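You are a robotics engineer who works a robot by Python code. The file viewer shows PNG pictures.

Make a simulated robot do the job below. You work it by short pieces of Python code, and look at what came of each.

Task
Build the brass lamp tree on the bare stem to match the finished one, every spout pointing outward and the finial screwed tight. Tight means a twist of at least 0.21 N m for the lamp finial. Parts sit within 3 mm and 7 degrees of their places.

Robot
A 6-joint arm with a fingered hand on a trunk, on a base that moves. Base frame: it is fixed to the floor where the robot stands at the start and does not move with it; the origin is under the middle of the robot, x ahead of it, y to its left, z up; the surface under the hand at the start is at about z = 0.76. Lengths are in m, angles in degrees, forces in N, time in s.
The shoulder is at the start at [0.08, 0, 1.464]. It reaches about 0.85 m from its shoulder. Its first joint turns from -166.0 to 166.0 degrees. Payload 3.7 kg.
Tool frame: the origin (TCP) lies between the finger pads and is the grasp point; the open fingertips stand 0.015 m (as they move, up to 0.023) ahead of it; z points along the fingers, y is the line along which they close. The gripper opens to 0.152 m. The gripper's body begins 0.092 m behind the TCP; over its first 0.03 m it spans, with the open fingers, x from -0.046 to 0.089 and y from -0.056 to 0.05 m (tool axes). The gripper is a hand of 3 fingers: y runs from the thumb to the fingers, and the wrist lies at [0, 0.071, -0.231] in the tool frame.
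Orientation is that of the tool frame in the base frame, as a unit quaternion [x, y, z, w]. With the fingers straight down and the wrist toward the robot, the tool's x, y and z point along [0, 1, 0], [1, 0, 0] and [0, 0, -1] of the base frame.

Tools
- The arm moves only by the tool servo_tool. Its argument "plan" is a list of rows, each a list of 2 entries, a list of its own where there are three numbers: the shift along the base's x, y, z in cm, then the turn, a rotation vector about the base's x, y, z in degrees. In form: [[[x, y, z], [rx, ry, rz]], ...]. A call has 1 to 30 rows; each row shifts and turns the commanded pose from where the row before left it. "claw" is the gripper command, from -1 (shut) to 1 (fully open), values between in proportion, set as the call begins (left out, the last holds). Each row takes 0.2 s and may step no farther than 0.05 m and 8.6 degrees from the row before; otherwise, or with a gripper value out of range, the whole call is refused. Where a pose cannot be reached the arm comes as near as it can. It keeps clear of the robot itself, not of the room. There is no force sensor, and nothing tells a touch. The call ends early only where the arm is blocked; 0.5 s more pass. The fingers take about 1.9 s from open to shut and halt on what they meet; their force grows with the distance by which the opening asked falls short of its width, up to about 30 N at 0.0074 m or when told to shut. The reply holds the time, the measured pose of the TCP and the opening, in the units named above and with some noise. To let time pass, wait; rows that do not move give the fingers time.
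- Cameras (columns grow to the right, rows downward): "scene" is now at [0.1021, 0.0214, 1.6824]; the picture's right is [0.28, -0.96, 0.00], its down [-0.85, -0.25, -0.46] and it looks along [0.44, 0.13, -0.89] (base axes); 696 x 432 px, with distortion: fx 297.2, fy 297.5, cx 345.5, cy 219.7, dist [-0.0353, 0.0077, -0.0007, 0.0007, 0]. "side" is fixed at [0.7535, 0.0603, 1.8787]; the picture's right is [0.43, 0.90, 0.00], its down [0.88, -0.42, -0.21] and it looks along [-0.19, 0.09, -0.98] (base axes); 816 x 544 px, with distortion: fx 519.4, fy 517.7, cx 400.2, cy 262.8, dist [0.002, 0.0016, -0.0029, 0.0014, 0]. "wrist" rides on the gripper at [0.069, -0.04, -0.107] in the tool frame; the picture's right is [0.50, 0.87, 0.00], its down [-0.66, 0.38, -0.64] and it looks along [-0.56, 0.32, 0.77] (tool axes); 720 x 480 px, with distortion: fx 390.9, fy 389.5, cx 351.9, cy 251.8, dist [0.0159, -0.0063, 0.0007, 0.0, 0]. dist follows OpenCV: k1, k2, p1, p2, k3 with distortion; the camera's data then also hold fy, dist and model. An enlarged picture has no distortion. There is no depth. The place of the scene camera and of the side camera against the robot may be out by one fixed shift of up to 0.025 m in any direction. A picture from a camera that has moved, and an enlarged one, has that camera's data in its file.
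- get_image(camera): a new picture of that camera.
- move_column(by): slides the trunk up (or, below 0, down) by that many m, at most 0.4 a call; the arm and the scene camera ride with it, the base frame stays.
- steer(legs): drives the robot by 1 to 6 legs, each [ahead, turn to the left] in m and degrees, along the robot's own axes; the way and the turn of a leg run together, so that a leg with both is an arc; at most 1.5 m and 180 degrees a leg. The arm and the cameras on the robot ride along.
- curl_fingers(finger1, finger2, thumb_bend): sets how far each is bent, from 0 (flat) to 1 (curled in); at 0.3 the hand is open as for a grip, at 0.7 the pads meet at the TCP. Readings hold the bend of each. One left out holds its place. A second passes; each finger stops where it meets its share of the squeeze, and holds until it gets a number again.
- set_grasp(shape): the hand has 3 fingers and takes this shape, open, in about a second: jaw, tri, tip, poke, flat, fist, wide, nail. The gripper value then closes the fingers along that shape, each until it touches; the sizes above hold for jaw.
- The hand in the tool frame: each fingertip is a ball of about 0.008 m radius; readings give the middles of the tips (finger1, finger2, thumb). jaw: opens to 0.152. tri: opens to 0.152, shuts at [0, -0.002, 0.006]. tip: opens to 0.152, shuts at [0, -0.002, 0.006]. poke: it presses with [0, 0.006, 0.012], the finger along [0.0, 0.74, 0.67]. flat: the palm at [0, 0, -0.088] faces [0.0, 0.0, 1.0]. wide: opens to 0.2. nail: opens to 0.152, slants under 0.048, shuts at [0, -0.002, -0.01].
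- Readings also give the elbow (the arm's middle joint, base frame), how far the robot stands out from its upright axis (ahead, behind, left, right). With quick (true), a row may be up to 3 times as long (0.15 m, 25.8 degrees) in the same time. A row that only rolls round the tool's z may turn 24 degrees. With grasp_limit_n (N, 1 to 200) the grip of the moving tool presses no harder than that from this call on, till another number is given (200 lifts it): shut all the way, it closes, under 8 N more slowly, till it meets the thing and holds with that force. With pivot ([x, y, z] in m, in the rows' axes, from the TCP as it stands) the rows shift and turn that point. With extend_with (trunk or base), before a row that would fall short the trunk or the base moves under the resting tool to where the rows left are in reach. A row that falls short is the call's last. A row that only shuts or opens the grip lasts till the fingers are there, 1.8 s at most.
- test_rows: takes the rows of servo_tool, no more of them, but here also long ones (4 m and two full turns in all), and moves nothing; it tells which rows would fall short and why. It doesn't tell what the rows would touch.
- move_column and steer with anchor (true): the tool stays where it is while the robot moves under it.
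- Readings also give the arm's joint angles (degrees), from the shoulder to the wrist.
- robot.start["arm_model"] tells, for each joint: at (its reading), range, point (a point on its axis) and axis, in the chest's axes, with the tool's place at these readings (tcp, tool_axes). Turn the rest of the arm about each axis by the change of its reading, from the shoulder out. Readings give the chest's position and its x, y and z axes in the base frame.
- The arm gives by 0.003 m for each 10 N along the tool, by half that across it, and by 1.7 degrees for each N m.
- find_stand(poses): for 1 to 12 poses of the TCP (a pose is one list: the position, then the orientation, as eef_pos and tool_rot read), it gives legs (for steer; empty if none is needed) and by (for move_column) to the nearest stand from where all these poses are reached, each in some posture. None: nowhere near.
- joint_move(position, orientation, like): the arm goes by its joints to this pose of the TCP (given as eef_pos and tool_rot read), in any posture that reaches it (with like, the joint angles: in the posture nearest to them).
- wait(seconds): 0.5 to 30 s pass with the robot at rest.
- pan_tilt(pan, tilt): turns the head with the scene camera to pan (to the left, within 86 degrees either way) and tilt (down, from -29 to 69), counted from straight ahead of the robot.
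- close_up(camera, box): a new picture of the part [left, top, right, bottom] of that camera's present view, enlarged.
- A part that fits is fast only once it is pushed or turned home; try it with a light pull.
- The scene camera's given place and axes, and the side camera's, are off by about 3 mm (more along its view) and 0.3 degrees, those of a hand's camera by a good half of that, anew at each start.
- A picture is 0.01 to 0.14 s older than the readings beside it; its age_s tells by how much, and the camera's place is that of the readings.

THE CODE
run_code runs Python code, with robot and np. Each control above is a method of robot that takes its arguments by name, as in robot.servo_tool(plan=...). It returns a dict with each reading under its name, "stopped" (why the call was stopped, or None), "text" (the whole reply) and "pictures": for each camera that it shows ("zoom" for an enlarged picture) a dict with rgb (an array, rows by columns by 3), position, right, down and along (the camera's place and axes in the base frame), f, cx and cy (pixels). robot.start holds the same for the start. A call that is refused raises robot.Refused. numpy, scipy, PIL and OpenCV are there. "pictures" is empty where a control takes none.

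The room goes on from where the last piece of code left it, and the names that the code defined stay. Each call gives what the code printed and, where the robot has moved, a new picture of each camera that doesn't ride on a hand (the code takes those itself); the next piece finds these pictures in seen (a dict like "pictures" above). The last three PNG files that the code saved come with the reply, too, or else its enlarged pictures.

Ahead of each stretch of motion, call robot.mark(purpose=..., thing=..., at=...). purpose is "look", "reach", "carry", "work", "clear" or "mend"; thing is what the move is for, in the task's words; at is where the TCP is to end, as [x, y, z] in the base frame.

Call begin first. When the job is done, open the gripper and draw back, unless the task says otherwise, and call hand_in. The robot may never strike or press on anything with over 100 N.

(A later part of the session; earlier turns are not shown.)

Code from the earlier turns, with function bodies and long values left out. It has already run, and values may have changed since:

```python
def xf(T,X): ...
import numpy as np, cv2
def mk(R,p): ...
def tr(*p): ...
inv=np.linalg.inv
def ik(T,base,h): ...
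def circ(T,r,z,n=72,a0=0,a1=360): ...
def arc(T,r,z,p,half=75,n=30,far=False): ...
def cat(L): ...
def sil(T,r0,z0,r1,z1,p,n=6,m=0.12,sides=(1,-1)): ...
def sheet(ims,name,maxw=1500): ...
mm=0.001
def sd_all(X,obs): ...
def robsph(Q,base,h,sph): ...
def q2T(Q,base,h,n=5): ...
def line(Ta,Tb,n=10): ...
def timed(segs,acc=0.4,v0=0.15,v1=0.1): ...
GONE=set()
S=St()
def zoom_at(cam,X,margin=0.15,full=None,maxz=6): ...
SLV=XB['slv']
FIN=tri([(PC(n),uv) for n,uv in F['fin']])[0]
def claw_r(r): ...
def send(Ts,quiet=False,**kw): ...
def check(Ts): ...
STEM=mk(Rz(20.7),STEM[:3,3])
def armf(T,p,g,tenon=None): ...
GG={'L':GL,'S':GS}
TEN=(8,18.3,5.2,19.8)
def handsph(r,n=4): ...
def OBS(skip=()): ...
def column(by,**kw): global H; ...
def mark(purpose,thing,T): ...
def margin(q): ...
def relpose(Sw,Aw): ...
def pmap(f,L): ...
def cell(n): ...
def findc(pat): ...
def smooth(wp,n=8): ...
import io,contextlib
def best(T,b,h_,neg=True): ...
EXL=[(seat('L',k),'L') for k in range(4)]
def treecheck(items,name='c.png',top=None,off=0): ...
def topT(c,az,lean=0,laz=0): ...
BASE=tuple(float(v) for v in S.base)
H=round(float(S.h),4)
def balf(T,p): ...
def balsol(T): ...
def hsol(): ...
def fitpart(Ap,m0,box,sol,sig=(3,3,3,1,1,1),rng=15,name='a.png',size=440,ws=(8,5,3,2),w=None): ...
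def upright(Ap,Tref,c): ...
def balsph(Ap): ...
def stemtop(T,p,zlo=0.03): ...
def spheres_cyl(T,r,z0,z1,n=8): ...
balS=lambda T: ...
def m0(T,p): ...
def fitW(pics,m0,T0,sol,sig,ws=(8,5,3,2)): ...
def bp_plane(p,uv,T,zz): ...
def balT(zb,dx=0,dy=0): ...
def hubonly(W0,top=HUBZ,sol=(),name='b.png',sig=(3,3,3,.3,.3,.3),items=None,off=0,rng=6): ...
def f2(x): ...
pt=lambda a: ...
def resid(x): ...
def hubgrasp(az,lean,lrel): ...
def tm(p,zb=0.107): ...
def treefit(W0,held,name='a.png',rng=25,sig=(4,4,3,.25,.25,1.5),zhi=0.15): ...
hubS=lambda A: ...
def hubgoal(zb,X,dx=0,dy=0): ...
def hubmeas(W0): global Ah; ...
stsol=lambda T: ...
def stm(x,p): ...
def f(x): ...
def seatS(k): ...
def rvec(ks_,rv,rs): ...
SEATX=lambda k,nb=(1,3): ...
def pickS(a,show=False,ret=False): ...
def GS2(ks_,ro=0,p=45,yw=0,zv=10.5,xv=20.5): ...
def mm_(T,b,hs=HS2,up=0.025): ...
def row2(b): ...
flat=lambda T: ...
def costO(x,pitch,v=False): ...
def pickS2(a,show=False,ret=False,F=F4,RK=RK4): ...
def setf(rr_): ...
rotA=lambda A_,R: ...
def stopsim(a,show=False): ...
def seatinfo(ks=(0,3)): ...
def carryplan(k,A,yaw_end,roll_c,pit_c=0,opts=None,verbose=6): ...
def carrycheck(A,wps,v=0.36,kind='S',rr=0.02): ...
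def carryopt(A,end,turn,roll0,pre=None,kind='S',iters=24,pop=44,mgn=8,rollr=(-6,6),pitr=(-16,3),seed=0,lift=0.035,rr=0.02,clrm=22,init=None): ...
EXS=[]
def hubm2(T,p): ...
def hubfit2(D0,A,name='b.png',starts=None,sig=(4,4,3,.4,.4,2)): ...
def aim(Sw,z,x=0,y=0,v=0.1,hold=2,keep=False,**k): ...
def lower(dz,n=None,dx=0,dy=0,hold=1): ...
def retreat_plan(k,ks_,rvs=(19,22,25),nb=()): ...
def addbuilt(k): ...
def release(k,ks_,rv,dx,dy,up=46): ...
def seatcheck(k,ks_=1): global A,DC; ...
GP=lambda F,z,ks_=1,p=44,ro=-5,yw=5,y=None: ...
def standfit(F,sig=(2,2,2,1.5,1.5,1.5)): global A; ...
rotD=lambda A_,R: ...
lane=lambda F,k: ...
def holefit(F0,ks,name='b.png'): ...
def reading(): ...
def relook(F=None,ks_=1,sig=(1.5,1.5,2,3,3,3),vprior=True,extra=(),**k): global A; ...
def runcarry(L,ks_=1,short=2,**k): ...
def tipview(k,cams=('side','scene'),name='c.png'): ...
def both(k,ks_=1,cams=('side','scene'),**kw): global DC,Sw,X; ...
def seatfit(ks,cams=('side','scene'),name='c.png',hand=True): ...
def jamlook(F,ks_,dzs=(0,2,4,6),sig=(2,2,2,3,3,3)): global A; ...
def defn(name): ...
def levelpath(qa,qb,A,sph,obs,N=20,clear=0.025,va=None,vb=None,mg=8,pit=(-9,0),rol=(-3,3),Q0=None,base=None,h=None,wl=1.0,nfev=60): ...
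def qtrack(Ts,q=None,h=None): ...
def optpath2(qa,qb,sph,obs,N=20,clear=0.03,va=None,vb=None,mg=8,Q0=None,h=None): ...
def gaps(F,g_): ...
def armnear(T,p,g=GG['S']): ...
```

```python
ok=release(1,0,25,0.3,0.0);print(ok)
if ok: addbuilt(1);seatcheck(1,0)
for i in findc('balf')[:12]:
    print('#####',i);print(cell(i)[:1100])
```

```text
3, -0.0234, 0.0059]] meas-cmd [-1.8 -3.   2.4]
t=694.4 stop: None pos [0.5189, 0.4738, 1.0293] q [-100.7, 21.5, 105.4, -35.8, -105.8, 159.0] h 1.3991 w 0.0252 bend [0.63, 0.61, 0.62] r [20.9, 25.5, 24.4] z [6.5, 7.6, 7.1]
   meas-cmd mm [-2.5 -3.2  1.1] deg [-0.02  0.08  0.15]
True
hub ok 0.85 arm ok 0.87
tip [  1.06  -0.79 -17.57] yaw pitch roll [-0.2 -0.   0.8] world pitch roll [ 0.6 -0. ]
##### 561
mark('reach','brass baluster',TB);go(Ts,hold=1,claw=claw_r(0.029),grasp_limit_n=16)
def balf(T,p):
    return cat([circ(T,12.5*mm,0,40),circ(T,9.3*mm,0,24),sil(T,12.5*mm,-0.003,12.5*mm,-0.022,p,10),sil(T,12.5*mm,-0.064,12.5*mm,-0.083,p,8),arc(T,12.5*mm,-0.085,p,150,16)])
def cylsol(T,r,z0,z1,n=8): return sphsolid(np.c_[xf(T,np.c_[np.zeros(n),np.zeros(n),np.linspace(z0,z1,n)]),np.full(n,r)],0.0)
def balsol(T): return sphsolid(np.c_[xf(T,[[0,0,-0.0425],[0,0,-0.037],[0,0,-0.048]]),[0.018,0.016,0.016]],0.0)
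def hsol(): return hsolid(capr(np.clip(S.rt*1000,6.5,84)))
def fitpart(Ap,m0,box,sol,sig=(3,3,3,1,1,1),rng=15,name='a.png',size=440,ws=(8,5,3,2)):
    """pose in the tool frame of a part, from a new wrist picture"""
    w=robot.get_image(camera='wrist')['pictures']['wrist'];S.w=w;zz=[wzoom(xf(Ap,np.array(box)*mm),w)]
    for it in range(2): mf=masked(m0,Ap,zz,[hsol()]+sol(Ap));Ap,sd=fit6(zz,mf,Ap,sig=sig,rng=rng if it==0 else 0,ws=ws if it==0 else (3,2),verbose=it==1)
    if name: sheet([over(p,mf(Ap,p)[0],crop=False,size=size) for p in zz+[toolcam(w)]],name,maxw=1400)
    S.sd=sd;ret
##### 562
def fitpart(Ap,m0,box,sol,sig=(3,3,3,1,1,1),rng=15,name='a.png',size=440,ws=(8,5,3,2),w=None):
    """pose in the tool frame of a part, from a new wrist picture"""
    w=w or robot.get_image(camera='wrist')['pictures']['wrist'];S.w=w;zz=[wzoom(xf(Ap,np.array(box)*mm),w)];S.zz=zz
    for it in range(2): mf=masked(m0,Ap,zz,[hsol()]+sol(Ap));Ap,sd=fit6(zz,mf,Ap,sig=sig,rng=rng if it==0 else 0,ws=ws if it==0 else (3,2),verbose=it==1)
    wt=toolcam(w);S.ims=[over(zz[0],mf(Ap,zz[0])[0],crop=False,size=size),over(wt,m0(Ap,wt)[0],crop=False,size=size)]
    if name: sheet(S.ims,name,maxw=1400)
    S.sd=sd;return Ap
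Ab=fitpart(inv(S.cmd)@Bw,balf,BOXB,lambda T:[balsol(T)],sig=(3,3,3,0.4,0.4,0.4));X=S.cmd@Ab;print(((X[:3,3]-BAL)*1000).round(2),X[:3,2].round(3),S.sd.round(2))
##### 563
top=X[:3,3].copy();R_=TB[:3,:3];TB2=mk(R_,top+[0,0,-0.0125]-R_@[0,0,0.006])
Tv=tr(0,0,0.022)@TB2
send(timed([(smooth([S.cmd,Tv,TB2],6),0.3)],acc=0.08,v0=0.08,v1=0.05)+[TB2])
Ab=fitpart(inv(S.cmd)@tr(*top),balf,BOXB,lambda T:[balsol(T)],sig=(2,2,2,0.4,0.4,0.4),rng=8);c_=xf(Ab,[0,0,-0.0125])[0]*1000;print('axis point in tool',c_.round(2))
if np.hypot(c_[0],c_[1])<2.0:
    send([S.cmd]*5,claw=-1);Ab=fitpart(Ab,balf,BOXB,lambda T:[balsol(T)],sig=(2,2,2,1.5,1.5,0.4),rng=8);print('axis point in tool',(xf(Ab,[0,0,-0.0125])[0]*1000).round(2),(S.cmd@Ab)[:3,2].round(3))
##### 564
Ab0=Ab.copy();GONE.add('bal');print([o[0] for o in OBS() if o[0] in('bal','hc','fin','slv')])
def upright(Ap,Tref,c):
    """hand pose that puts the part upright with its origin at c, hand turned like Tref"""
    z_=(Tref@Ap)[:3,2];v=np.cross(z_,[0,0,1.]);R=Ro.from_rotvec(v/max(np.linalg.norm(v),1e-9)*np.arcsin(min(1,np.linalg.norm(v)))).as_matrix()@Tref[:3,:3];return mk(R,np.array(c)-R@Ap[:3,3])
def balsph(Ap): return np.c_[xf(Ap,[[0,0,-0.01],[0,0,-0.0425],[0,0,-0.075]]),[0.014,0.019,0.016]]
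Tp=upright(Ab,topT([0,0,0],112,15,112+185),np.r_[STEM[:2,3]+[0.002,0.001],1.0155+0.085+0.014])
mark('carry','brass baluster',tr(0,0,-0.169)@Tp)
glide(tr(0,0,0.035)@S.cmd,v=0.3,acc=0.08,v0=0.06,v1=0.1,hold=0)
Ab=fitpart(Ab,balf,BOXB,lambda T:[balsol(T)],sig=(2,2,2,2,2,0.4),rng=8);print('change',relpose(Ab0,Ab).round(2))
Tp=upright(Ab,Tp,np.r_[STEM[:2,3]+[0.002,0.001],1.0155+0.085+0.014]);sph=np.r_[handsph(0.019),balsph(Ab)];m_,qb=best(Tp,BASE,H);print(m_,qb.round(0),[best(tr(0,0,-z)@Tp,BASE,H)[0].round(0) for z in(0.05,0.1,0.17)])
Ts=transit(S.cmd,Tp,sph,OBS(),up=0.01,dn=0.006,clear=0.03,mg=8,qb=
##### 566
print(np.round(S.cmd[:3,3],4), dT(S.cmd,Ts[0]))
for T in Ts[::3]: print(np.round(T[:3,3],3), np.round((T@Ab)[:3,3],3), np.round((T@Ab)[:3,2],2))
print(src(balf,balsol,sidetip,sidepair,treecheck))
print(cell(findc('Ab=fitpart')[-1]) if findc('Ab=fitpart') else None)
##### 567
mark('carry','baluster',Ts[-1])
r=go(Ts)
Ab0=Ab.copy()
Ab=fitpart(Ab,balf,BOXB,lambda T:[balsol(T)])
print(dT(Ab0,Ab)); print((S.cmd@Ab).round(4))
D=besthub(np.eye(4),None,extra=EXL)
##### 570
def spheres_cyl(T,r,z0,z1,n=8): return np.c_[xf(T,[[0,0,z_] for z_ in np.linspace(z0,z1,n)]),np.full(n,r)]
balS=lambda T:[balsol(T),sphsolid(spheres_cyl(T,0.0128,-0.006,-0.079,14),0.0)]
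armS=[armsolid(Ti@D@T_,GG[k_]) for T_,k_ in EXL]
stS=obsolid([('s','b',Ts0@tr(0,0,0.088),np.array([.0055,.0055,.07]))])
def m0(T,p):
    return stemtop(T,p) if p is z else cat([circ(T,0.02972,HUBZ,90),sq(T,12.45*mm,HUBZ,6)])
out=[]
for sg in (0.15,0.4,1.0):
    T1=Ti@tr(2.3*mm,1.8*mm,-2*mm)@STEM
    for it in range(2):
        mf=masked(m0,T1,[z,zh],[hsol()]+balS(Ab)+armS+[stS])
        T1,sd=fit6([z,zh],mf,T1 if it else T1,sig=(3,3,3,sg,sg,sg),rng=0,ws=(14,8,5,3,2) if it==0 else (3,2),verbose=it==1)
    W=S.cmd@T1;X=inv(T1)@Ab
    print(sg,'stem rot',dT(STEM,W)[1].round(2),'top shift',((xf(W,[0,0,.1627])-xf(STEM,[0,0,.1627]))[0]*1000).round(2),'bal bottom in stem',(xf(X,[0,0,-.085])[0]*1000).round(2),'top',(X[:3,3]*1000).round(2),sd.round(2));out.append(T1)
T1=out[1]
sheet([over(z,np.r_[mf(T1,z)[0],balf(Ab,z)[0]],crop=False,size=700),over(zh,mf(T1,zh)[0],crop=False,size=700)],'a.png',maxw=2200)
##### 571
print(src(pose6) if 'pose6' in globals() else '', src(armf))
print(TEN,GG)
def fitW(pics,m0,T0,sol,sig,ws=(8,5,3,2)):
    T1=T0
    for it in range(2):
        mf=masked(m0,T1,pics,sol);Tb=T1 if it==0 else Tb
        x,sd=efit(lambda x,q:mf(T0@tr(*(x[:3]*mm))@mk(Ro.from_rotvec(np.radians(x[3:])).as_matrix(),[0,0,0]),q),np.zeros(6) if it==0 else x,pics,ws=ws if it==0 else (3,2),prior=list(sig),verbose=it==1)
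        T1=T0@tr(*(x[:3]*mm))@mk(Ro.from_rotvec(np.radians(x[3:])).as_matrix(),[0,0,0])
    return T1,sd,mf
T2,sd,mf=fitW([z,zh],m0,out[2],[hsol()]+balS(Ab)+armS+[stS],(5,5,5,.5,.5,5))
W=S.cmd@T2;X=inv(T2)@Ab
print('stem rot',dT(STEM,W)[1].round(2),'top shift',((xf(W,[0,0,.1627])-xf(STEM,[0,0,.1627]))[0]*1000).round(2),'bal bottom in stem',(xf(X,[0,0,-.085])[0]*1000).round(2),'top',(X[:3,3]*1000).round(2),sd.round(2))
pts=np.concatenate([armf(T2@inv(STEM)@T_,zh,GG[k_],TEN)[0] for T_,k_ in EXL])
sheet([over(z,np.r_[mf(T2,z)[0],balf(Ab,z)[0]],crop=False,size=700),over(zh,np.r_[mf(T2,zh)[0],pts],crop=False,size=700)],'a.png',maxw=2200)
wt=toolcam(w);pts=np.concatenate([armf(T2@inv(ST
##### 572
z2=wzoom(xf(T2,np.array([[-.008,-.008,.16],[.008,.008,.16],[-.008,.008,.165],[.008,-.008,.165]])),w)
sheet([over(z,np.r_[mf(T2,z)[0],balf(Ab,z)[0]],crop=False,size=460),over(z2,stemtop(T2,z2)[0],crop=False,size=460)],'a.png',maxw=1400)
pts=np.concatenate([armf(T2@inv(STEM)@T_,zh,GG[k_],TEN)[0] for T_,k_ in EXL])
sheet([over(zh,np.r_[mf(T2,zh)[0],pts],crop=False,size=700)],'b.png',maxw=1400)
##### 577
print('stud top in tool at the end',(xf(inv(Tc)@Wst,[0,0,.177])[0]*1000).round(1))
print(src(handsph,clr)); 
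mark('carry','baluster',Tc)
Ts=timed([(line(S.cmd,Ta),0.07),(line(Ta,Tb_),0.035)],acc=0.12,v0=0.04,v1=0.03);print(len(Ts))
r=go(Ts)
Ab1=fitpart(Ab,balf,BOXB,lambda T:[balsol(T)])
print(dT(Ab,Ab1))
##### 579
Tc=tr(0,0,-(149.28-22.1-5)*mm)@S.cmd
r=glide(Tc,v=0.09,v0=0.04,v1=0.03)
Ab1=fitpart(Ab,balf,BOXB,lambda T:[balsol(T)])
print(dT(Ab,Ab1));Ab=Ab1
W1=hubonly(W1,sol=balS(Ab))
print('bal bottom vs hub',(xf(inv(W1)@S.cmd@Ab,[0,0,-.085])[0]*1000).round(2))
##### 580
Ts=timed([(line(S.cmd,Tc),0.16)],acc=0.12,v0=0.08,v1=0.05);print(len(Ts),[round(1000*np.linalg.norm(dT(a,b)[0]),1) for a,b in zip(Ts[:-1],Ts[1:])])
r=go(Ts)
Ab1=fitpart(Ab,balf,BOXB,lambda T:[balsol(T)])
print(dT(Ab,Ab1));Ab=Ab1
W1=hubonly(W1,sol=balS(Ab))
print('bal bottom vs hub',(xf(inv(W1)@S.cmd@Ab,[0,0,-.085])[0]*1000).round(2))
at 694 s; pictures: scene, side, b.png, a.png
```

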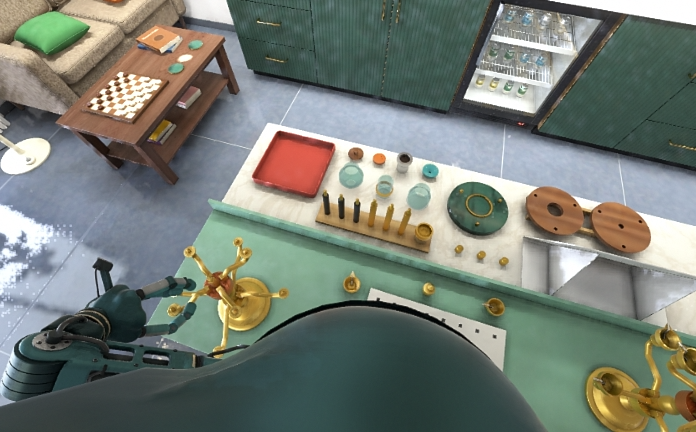

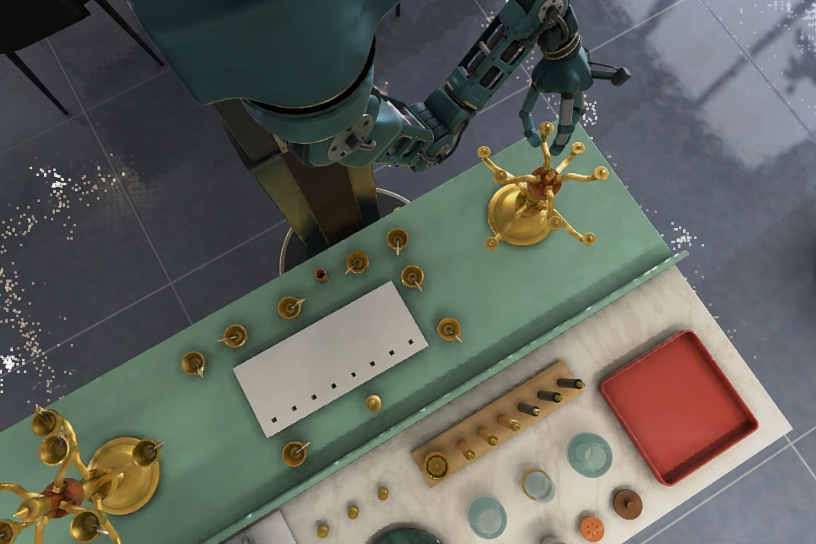

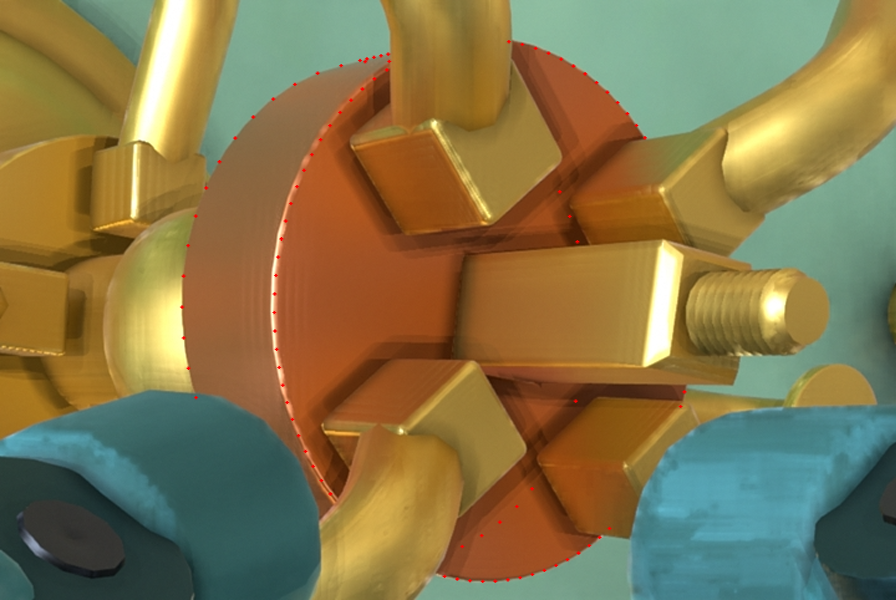

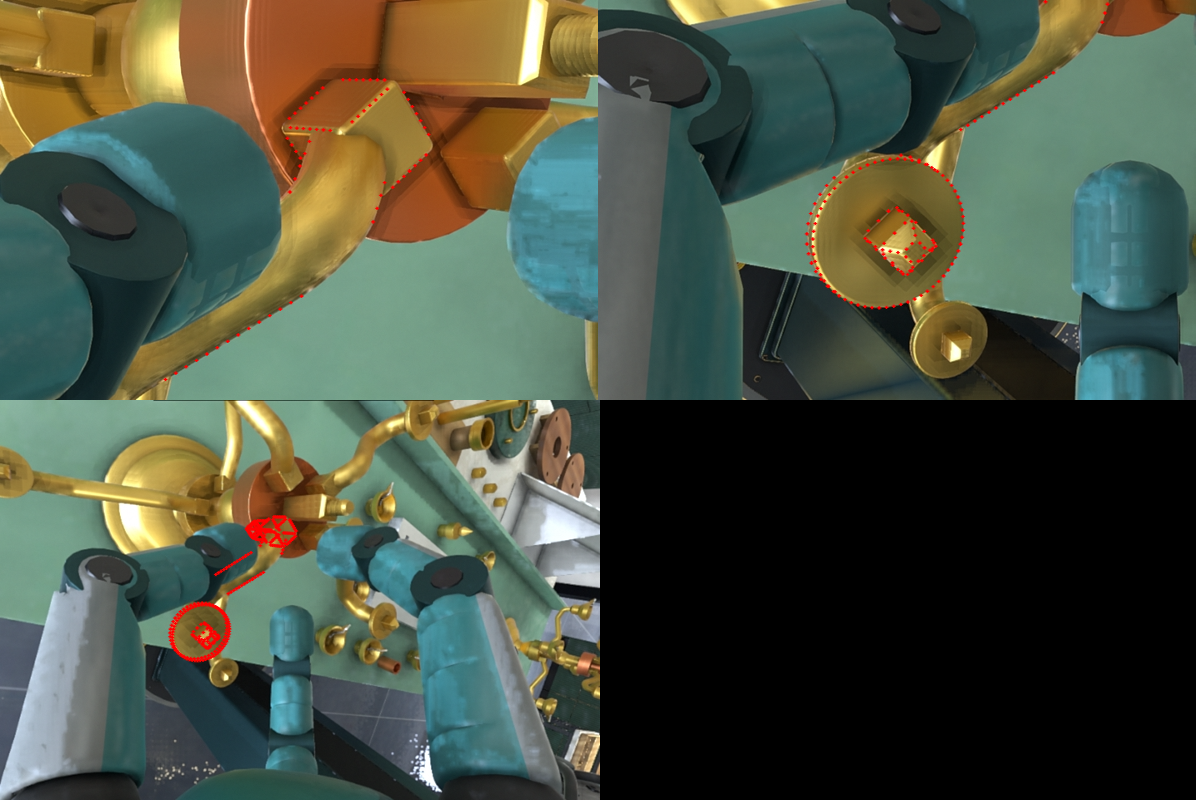

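```python
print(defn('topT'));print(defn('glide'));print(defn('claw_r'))
ST=STEM[:3,3]
def mrow(c,lean,h,azs=range(-180,180,20),off=180): return [int(best(topT(c,az,lean,az+off),BASE,h)[0]) for az in azs]
print('az',list(range(-180,180,20)))
jobs=[(n,c,l,h) for n,c in (('slv',SLV+[0,0,-.006]),('stem',ST+[0,0,0.165]),('stem+50',ST+[0,0,0.215]),('fin',FIN+[0,0,-.039])) for h in (1.479,1.399,1.32) for l in (0,12)]
res=pmap(lambda j:mrow(j[1],j[2],j[3]),jobs)
for j,r_ in zip(jobs,res): print(j[0],j[3],j[2],r_)
z=zoom_at('side',np.array([SLV+[.03,.03,0],SLV-[.03,.03,0]]),margin=0.0);z2=zoom_at('scene',np.array([FIN+[.03,.03,0],FIN-[.03,.03,0.06]]),margin=0.0);sheet([z['rgb'],z2['rgb']],'c.png',maxw=1600)
```

```text
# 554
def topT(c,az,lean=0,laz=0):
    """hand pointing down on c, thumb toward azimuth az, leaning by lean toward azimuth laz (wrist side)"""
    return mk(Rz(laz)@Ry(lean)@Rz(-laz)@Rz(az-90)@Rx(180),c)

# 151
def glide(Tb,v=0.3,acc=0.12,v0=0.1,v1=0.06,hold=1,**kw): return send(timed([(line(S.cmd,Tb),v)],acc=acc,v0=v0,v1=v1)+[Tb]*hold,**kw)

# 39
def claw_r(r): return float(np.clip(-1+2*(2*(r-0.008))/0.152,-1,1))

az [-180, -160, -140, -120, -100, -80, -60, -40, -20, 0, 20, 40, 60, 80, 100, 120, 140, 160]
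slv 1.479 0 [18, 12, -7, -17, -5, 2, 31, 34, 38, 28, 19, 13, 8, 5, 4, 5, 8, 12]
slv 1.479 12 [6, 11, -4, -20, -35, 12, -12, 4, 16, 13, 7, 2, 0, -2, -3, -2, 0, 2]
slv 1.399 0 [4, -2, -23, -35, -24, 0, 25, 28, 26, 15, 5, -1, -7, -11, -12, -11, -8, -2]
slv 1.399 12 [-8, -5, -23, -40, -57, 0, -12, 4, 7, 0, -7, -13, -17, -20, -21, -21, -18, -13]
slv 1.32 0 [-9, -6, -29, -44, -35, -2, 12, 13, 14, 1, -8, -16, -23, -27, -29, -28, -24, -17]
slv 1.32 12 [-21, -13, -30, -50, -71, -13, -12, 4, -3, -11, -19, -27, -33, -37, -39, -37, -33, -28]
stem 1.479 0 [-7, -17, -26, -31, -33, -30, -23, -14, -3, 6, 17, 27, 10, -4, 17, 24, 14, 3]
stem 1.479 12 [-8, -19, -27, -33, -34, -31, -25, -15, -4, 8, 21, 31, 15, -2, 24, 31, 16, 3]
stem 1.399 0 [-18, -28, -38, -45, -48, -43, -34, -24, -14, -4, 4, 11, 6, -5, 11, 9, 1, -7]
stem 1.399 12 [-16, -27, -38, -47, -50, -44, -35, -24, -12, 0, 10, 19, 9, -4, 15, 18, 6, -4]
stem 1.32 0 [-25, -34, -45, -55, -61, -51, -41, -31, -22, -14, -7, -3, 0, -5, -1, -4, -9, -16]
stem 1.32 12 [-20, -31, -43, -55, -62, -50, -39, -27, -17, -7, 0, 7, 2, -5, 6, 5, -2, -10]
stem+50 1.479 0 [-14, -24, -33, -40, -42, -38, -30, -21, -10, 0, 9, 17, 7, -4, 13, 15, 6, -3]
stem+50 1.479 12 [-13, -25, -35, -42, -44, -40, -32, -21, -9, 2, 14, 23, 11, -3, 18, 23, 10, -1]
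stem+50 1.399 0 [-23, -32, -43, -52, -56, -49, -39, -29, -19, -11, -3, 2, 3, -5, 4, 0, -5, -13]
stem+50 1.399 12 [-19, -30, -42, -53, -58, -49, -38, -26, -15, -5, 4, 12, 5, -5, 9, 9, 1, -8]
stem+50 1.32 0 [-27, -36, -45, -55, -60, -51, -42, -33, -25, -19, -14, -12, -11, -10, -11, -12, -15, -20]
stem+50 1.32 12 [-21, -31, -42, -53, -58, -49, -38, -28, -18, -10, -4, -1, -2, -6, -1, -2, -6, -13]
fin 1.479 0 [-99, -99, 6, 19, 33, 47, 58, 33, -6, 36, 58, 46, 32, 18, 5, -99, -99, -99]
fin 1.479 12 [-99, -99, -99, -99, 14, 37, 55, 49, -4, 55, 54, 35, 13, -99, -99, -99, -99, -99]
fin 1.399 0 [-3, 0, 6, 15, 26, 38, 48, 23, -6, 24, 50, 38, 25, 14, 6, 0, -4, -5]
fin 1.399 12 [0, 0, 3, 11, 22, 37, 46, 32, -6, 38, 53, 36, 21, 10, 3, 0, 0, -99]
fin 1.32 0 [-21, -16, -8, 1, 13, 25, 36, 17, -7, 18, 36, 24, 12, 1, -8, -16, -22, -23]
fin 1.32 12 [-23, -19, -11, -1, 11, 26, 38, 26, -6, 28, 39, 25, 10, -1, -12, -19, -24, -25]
at 694 s; pictures: c.png
```

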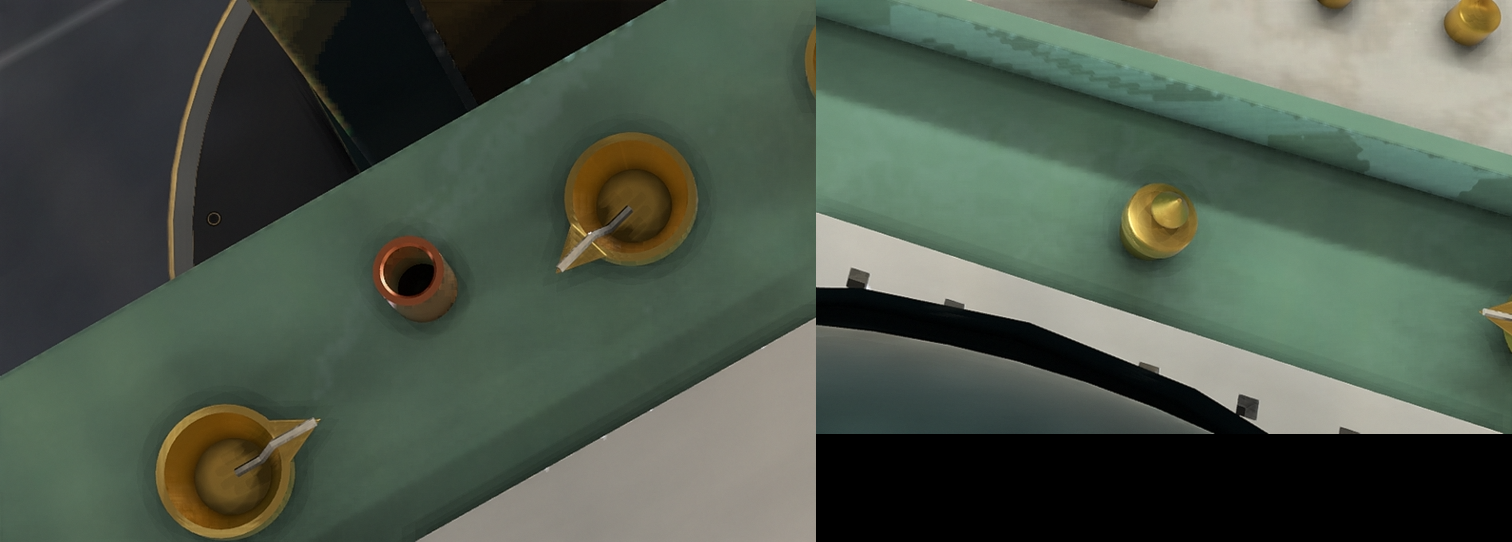

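```python
def route(Th,sph,up=(0,0,0.015),dn=(0,0,0.012),clear=0.035,qb=None,A_=None,pit=(-4,4),rol=(-4,4),v=0.9,acc=0.25,N=16,ob=None,Ta=None,qa=None,show=True,mg=8,vup=0.3,vdn=0.3,h=None):
    h=h or H;Ta=S.cmd if Ta is None else Ta;ob=ob or OBS();up=np.array(up,float);dn=np.array(dn,float);T1=tr(up)@Ta;T2=tr(dn)@Th;nu,nd=np.linalg.norm(up),np.linalg.norm(dn)
    qa=qtrack([T1],qa,h)[0]
    if qb is None: qb=min([q for q in ik(T2,BASE,h)[0] if margin(q)>0],key=lambda q:np.abs(q-qa).sum()+200*(q[4]>0))
    else: qb=qtrack([T2],qb,h)[0]
    kw=dict(N=N,clear=clear,va=up/nu if nu else None,vb=-dn/nd if nd else None,mg=mg,h=h)
    b=io.StringIO()
    with contextlib.redirect_stdout(b): Q=optpath2(qa,qb,sph,ob,**kw) if A_ is None else levelpath(qa,qb,A_,sph,ob,pit=pit,rol=rol,**kw)
    mid=q2T(Q,BASE,h);mid[0]=T1;mid[-1]=T2
    Ts=timed(([(line(Ta,T1),vup)] if nu else [])+[(mid,v)]+([(line(T2,Th),vdn)] if nd else []),acc=acc)
    Qt=qtrack(Ts,qa,h);X_,rr=robsph(Qt,BASE,h,sph);d=(sd_all(X_,ob)-rr[None,:,None]).min(1);dm=d.min(1)*1000;k=len(Ts)
    inner=dm[3:-3].min() if k>7 else dm.min();mgn=min(margin(q) for q in Qt);jump=np.abs(np.diff(Qt,axis=0)).max();end_ok=np.abs(Qt[-1]-qtrack([Th],qb,h)[0]).max()<1
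    tilt=max(np.degrees(np.arccos(min(1,(T@A_)[2,2]))) for T in Ts) if A_ is not None else 0
    if show: print(b.getvalue().strip(),'rows',k-1,'len %.2f'%np.linalg.norm(np.diff([T[:3,3] for T in Ts],axis=0),axis=1).sum(),'margin %.0f jump %.0f'%(mgn,jump),'q5',Qt[:,4].min().round(),Qt[:,4].max().round(),'clr ends %.0f %.0f inner %.0f'%(dm[0],dm[-1],inner),ob[d[3:-3].min(0).argmin()][0] if k>7 else '','zmax %.3f'%max(T[2,3] for T in Ts),'tilt %.0f'%tilt,'qb',Qt[-1].round(0))
    S.Q=Qt;S.dm=dm;return Ts,bool(mgn>1.5 and jump<25 and end_ok and inner>min(15,dm[0],dm[-1]))
def testrows(Ts):
    b=io.StringIO()
    with contextlib.redirect_stdout(b): t=check(Ts)
    return 'every row' in t,t
def gosafe(Ts,hold=1,**kw):
    Ts=list(Ts)+[Ts[-1]]*hold;n=int(np.ceil((len(Ts)-1)/30));m=int(np.ceil((len(Ts)-1)/n))
    for i in range(n):
        part=Ts[i*m:(i+1)*m+1];ok,t=testrows(part)
        if not ok: print('REFUSED part',i,t);return False
        r=send(part,quiet=i<n-1,**kw);kw={}
        if r['stopped']: return False
    return True
slvT=tr(*SLV);TB=topT(SLV+[0.002,0.002,-0.005+0.006],-25,0,155);Th=tr(0,0,0.035)@TB
Ts,ok=route(Th,handsph(0.027),up=(-0.008,0.004,0.02),N=20);print(ok);print([T[:3,3].round(2).tolist() for T in Ts[::4]])
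def spinrange(c,lean,h,off=0):
    azs=np.arange(-200,201,10);out=[]
    for az in azs:
        m_,q=best(topT(c,az,lean,az+off),BASE,h);out.append((int(m_),int(q[5]) if m_>-90 else 0))
    return out
cF=ST+[0,0,0.197];res=pmap(lambda l:spinrange(cF,l,1.479),[10,15,20,25,30,35])
print(list(range(-180,181,20)))
for l,r_ in zip([10,15,20,25,30,35],res): print(l,[a for a,_ in r_[2:-2:2]])
print([b for _,b in res[2][2:-2:2]])
```

```text
cost 43.0 rows 28 len 0.78 margin 7 jump 12 q5 -108.0 -91.0 clr ends 21 23 inner 30 S3p zmax 1.073 tilt 0 qb [123. -37. 125.  40. -91.  87.]
True
[[0.52, 0.48, 1.03], [0.53, 0.48, 1.07], [0.67, 0.38, 1.05], [0.71, 0.23, 0.98], [0.66, 0.08, 0.93], [0.59, 0.01, 0.89], [0.52, -0.01, 0.86], [0.51, -0.01, 0.83]]
[-180, -160, -140, -120, -100, -80, -60, -40, -20, 0, 20, 40, 60, 80, 100, 120, 140, 160, 180]
10 [-11, -20, -28, -34, -35, -32, -25, -17, -8, 0, 8, 14, 6, -4, 12, 12, 5, -2, -11]
15 [-11, -19, -26, -31, -32, -30, -24, -16, -8, 0, 6, 11, 6, -5, 12, 9, 4, -3, -11]
20 [-10, -17, -23, -28, -29, -27, -21, -15, -7, -1, 4, 9, 5, -5, 11, 7, 2, -3, -10]
25 [-9, -15, -20, -24, -25, -23, -19, -13, -7, -1, 3, 6, 5, -5, 8, 5, 1, -3, -9]
30 [-8, -13, -17, -20, -20, -19, -16, -11, -6, -2, 2, 5, 5, -5, 6, 4, 0, -3, -8]
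35 [-7, -10, -13, -15, -15, -14, -12, -9, -5, -2, 1, 3, 5, -5, 5, 3, 0, -3, -7]
[92, 72, 50, 23, -5, -33, -58, -79, -98, -116, -132, -149, -166, 177, 160, 143, 127, 110, 92]
at 694 s; pictures: none, as the robot has not moved
```

```python
def slvf(T,p): return cat([circ(T,12.45*mm,0,40),circ(T,9.3*mm,0,24),sil(T,12.45*mm,-0.003,12.45*mm,-0.033,p,12),arc(T,12.45*mm,-0.036,p,150,16)])
BOXS=[[-16,-16,0],[16,16,0],[-16,16,-36],[16,-16,-36],[16,-16,0],[-16,16,0]]
mark('reach','copper sleeve',TB)
if gosafe(Ts,hold=2,claw=claw_r(0.027),grasp_limit_n=15):
    As=fitpart(inv(S.cmd)@tr(.002,.002,0)@slvT,slvf,BOXS,lambda T:[],sig=(3,3,3,0.4,0.4,0.4));X=S.cmd@As;print(((X[:3,3]-SLV)*1000).round(2),X[:3,2].round(3),S.sd.round(2))
    treecheck(EXS+EXL,'b.png')
```

```text
t=700.5 stop: None pos [0.5045, -0.0131, 0.8311] q [123.6, -35.9, 124.8, 40.2, -91.1, 86.6] h 1.3991 w 0.0371 bend [0.6, 0.6, 0.61] r [27.8, 27.6, 26.4] z [6.6, 5.2, 6.6]
   meas-cmd mm [-2.8 -4.6  0.5] deg [-0.29 -0.18 -0.07]
  fit ['84/104 med 0.22']
[2.29 1.9  2.62] [ 0.003 -0.014  1.   ] [0.03 0.09 0.18 0.11 0.1  0.4 ]
S 65 disc off (radial, tangential) [0.09 1.44] ray [0.43 0.39]
S -25 disc off (radial, tangential) [-0.53  1.16] ray [-0.26  0.31]
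S -115 disc off (radial, tangential) [-0.24  0.98] ray [-0.19 -0.39]
S 155 disc off (radial, tangential) [0.19 0.9 ] ray [ 0.51 -0.31]
L 21 disc off (radial, tangential) [0.51 1.92] ray [0.09 0.44]
L 111 disc off (radial, tangential) [-0.33  2.61] ray [0.58 0.05]
L -159 disc off (radial, tangential) [0.39 3.71] ray [ 0.18 -0.44]
L -69 disc off (radial, tangential) [1.94 2.68] ray [-0.31 -0.05]
at 701 s; pictures: scene, side, a.png, b.png
```

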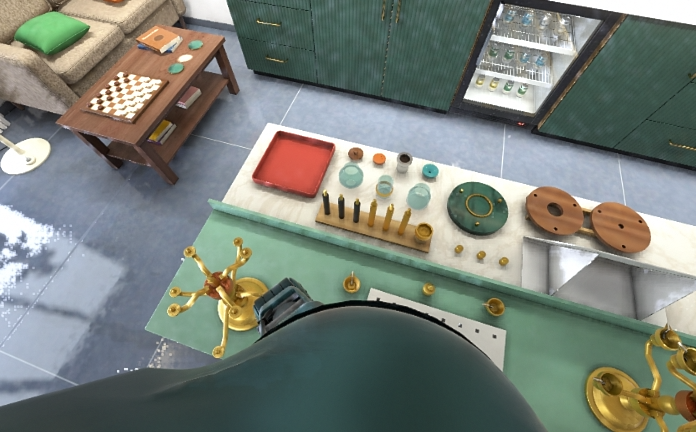

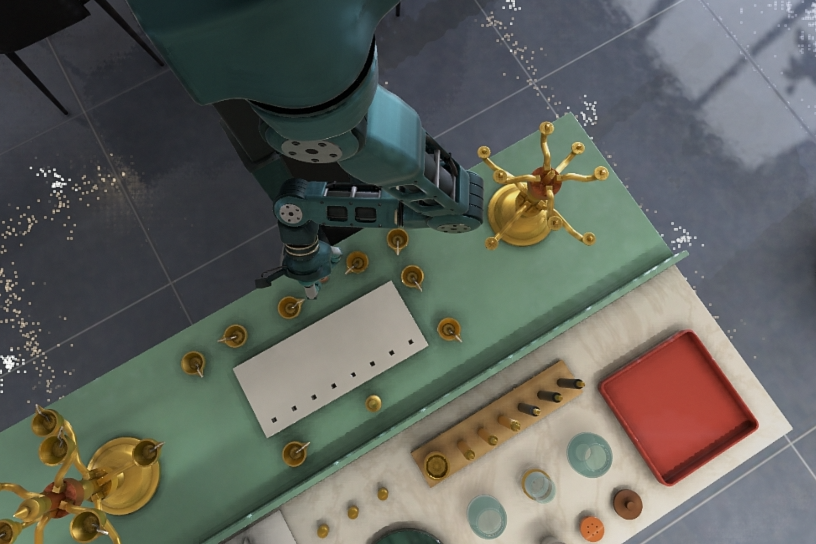

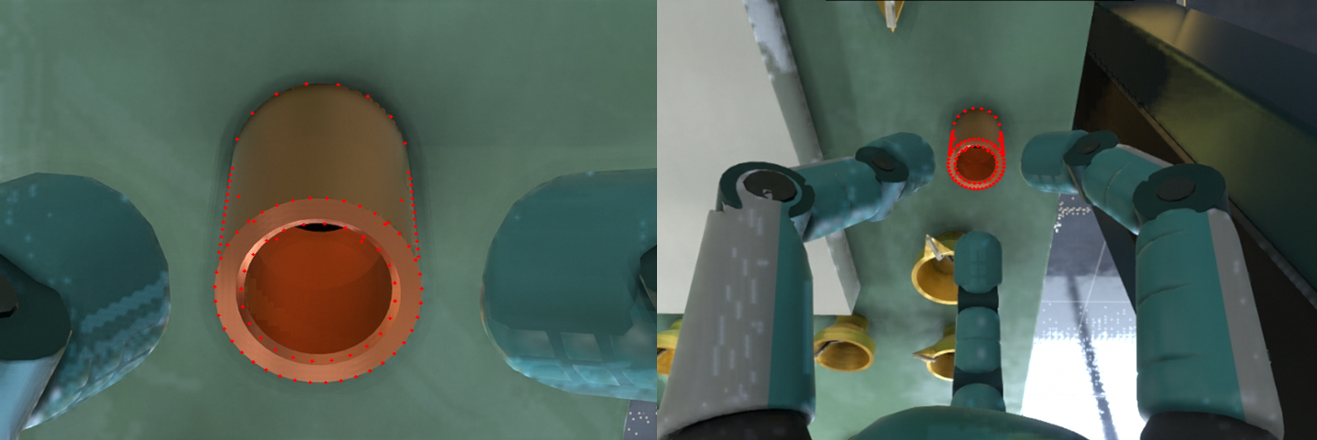

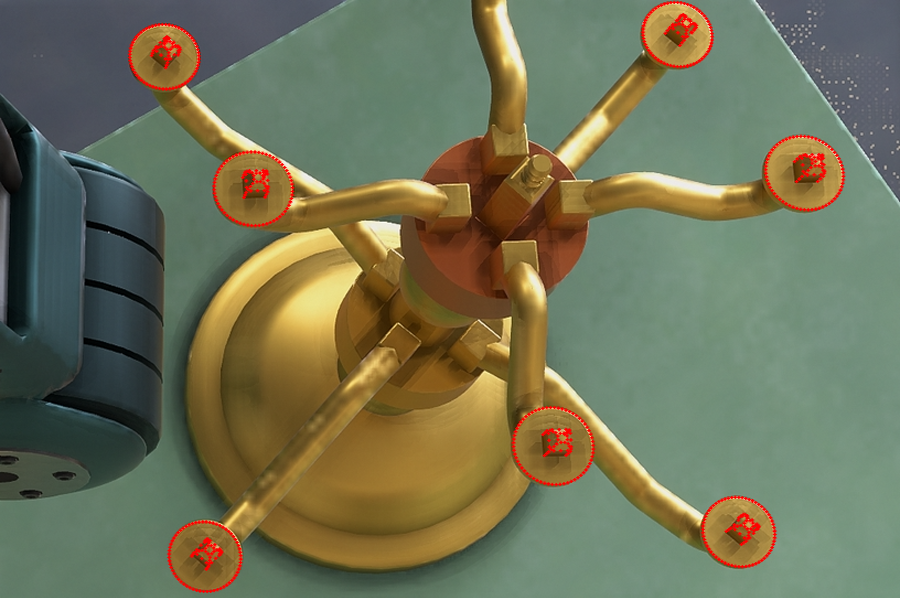

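```python
ray=lambda X:(X-xf(S.cmd,[0.069,-0.04,-0.107])[0])
p_=X[:3,3];d_=ray(p_);top=p_+d_*((SLV[2]+0.0005-p_[2])/d_[2]);print((top-SLV)*1000)
R_=TB[:3,:3];TB2=mk(R_,top+[0,0,-0.0055]-R_@[0,0,0.006])
send(timed([(smooth([S.cmd,tr(0,0,0.015)@TB2,TB2],6),0.3)],acc=0.08,v0=0.08,v1=0.05)+[TB2])
As=fitpart(inv(S.cmd)@tr(*top),slvf,BOXS,lambda T:[],sig=(2,2,2,0.4,0.4,0.4),rng=8);c_=xf(As,[0,0,-0.0055])[0]*1000;print('axis point in tool',c_.round(2))
if np.hypot(c_[0],c_[1])<3.0:
    send([S.cmd]*5,claw=-1);As=fitpart(As,slvf,BOXS,lambda T:[],sig=(2,2,2,1.5,1.5,0.4),rng=8);print('axis point in tool',(xf(As,[0,0,-0.0055])[0]*1000).round(2),(S.cmd@As)[:3,2].round(3))
    if 0.016<S.rt.mean()<0.024:
        GONE.add('slv');mark('carry','copper sleeve',topT(ST+[0,0,0.166],22,0,0))
        column(0.08);As0=As.copy();As=fitpart(As,slvf,BOXS,lambda T:[],sig=(2,2,2,1.5,1.5,0.4),rng=8);print(relpose(As0,As).round(2),(S.cmd@As)[:3,2].round(3))
        Tp=upright(As,topT([0,0,0],30,0,0),np.r_[ST[:2]+[0.003,0.002],ST[2]+0.1773+0.036+0.006]);sph=np.r_[handsph(0.02),np.c_[xf(As,[[0,0,-0.008],[0,0,-0.026]]),[0.015,0.016]]]
        print(best(Tp,BASE,H));Ts,ok=route(Tp,sph,up=(0,0,0),dn=(0,0,0.008),N=18,v=0.8);print(ok,[T[:3,3].round(2).tolist() for T in Ts[::4]])
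```

```text
[2.1912 3.0949 0.5   ]
t=701.9 stop: None pos [0.5056, -0.0101, 0.796] q [124.2, -35.1, 116.7, 40.2, -85.9, 81.5] h 1.3991 w 0.0371 bend [0.6, 0.6, 0.61] r [27.8, 27.6, 26.4] z [6.6, 5.2, 6.6]
   meas-cmd mm [-1.9 -2.7  0.4] deg [-0.29 -0.18 -0.07]
  fit ['85/104 med 0.32']
axis point in tool [ 2.87 -1.16  5.12]
at 702 s; pictures: scene, side, a.png
```

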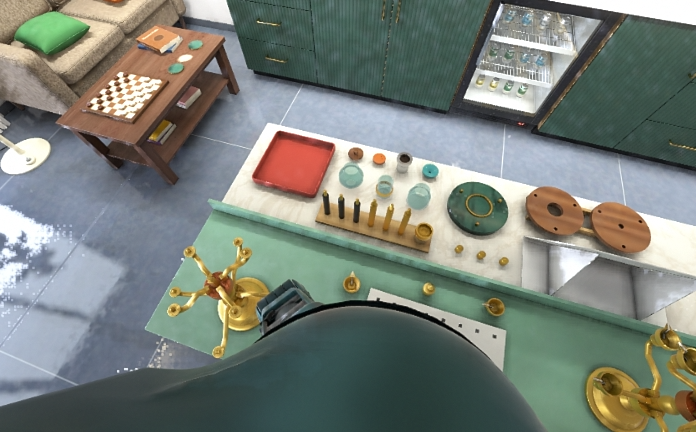

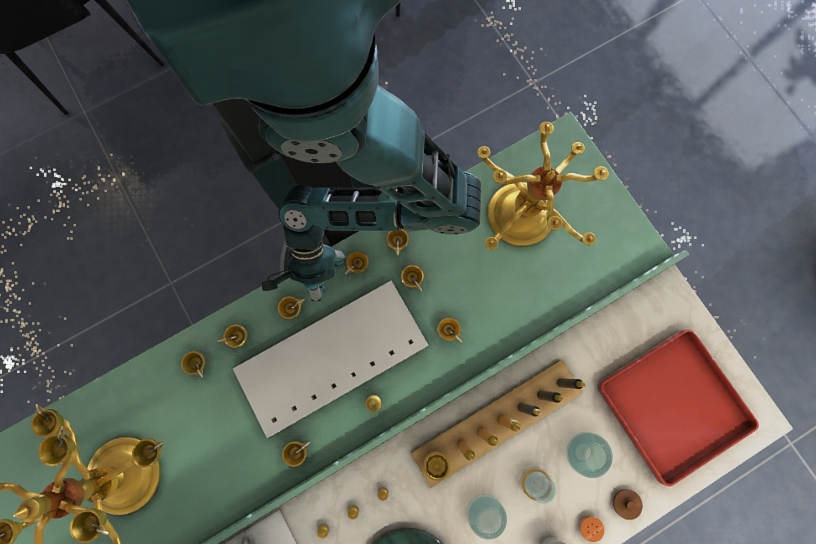

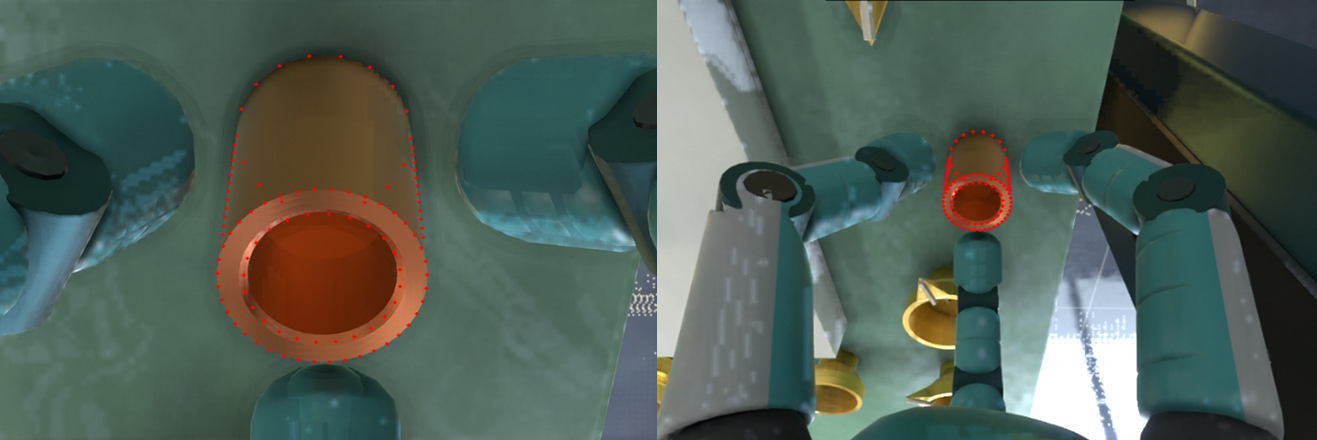

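```python
T1=S.cmd@tr(0.0014,-0.0005,0)
send([S.cmd,T1]+[T1]*4,claw=-1);As=fitpart(tr(-0.0014,0.0005,0)@As,slvf,BOXS,lambda T:[],sig=(2,2,2,1.5,1.5,0.4),rng=8);print('axis point in tool',(xf(As,[0,0,-0.0055])[0]*1000).round(2),(S.cmd@As)[:3,2].round(3))
if 0.016<S.rt.mean()<0.024:
    GONE.add('slv');mark('carry','copper sleeve',topT(ST+[0,0,0.166],22,0,0))
    column(0.08);As0=As.copy();As=fitpart(As,slvf,BOXS,lambda T:[],sig=(2,2,2,1.5,1.5,0.4),rng=8);print(relpose(As0,As).round(2),(S.cmd@As)[:3,2].round(3))
    Tp=upright(As,topT([0,0,0],30,0,0),np.r_[ST[:2]+[0.003,0.002],ST[2]+0.1773+0.036+0.006]);sph=np.r_[handsph(0.02),np.c_[xf(As,[[0,0,-0.008],[0,0,-0.026]]),[0.015,0.016]]]
    print(best(Tp,BASE,H));Ts,ok=route(Tp,sph,up=(0,0,0),dn=(0,0,0.008),N=18,v=0.8);print(ok,[T[:3,3].round(2).tolist() for T in Ts[::4]])
```

```text
t=703.4 stop: None pos [0.5064, -0.0127, 0.7964] q [123.6, -34.8, 116.8, 40.2, -85.8, 82.1] h 1.3991 w 0.02 bend [0.66, 0.64, 0.65] r [17.9, 20.1, 16.2] z [5.6, 5.8, 5.6]
   meas-cmd mm [-0.9 -3.9  0.8] deg [-0.29 -0.18 -0.  ]
  fit ['49/70 med 0.22']
axis point in tool [0.67 1.28 5.33] [-0.005  0.003  1.   ]
t=704.9 stop: None pos [0.505, -0.0112, 0.8764] q [123.3, -34.8, 116.7, 40.2, -85.6, 82.3] h 1.4787 w 0.0205 bend [0.66, 0.64, 0.65] r [16.4, 20.1, 15.5] z [5.2, 5.8, 5.3]
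H 1.479 1.4787 [-0.0023 -0.0024  0.0008]
  fit ['48/64 med 0.26']
[-0.07  0.31  0.2  -0.55 -0.11 -0.  ] [-0.006  0.013  1.   ]
(np.float64(13.508744582860288), array([ -79.2383,   10.8503,  118.3607,  -31.5256, -101.4913, -139.5111]))
cost 49.0 rows 63 len 0.66 margin 6 jump 4 q5 -107.0 -85.0 clr ends 59 2 inner 21 stud zmax 1.073 tilt 0 qb [ -79.   11.  118.  -32. -101. -140.]
True [[0.51, -0.01, 0.88], [0.52, -0.01, 0.87], [0.54, -0.0, 0.87], [0.56, 0.0, 0.86], [0.59, 0.01, 0.86], [0.61, 0.02, 0.86], [0.64, 0.04, 0.86], [0.66, 0.06, 0.86], [0.67, 0.08, 0.87], [0.68, 0.11, 0.88], [0.68, 0.15, 0.9], [0.68, 0.19, 0.92], [0.67, 0.23, 0.95], [0.65, 0.29, 0.99], [0.62, 0.35, 1.03], [0.58, 0.44, 1.07]]
at 705 s; pictures: scene, side, a.png
```

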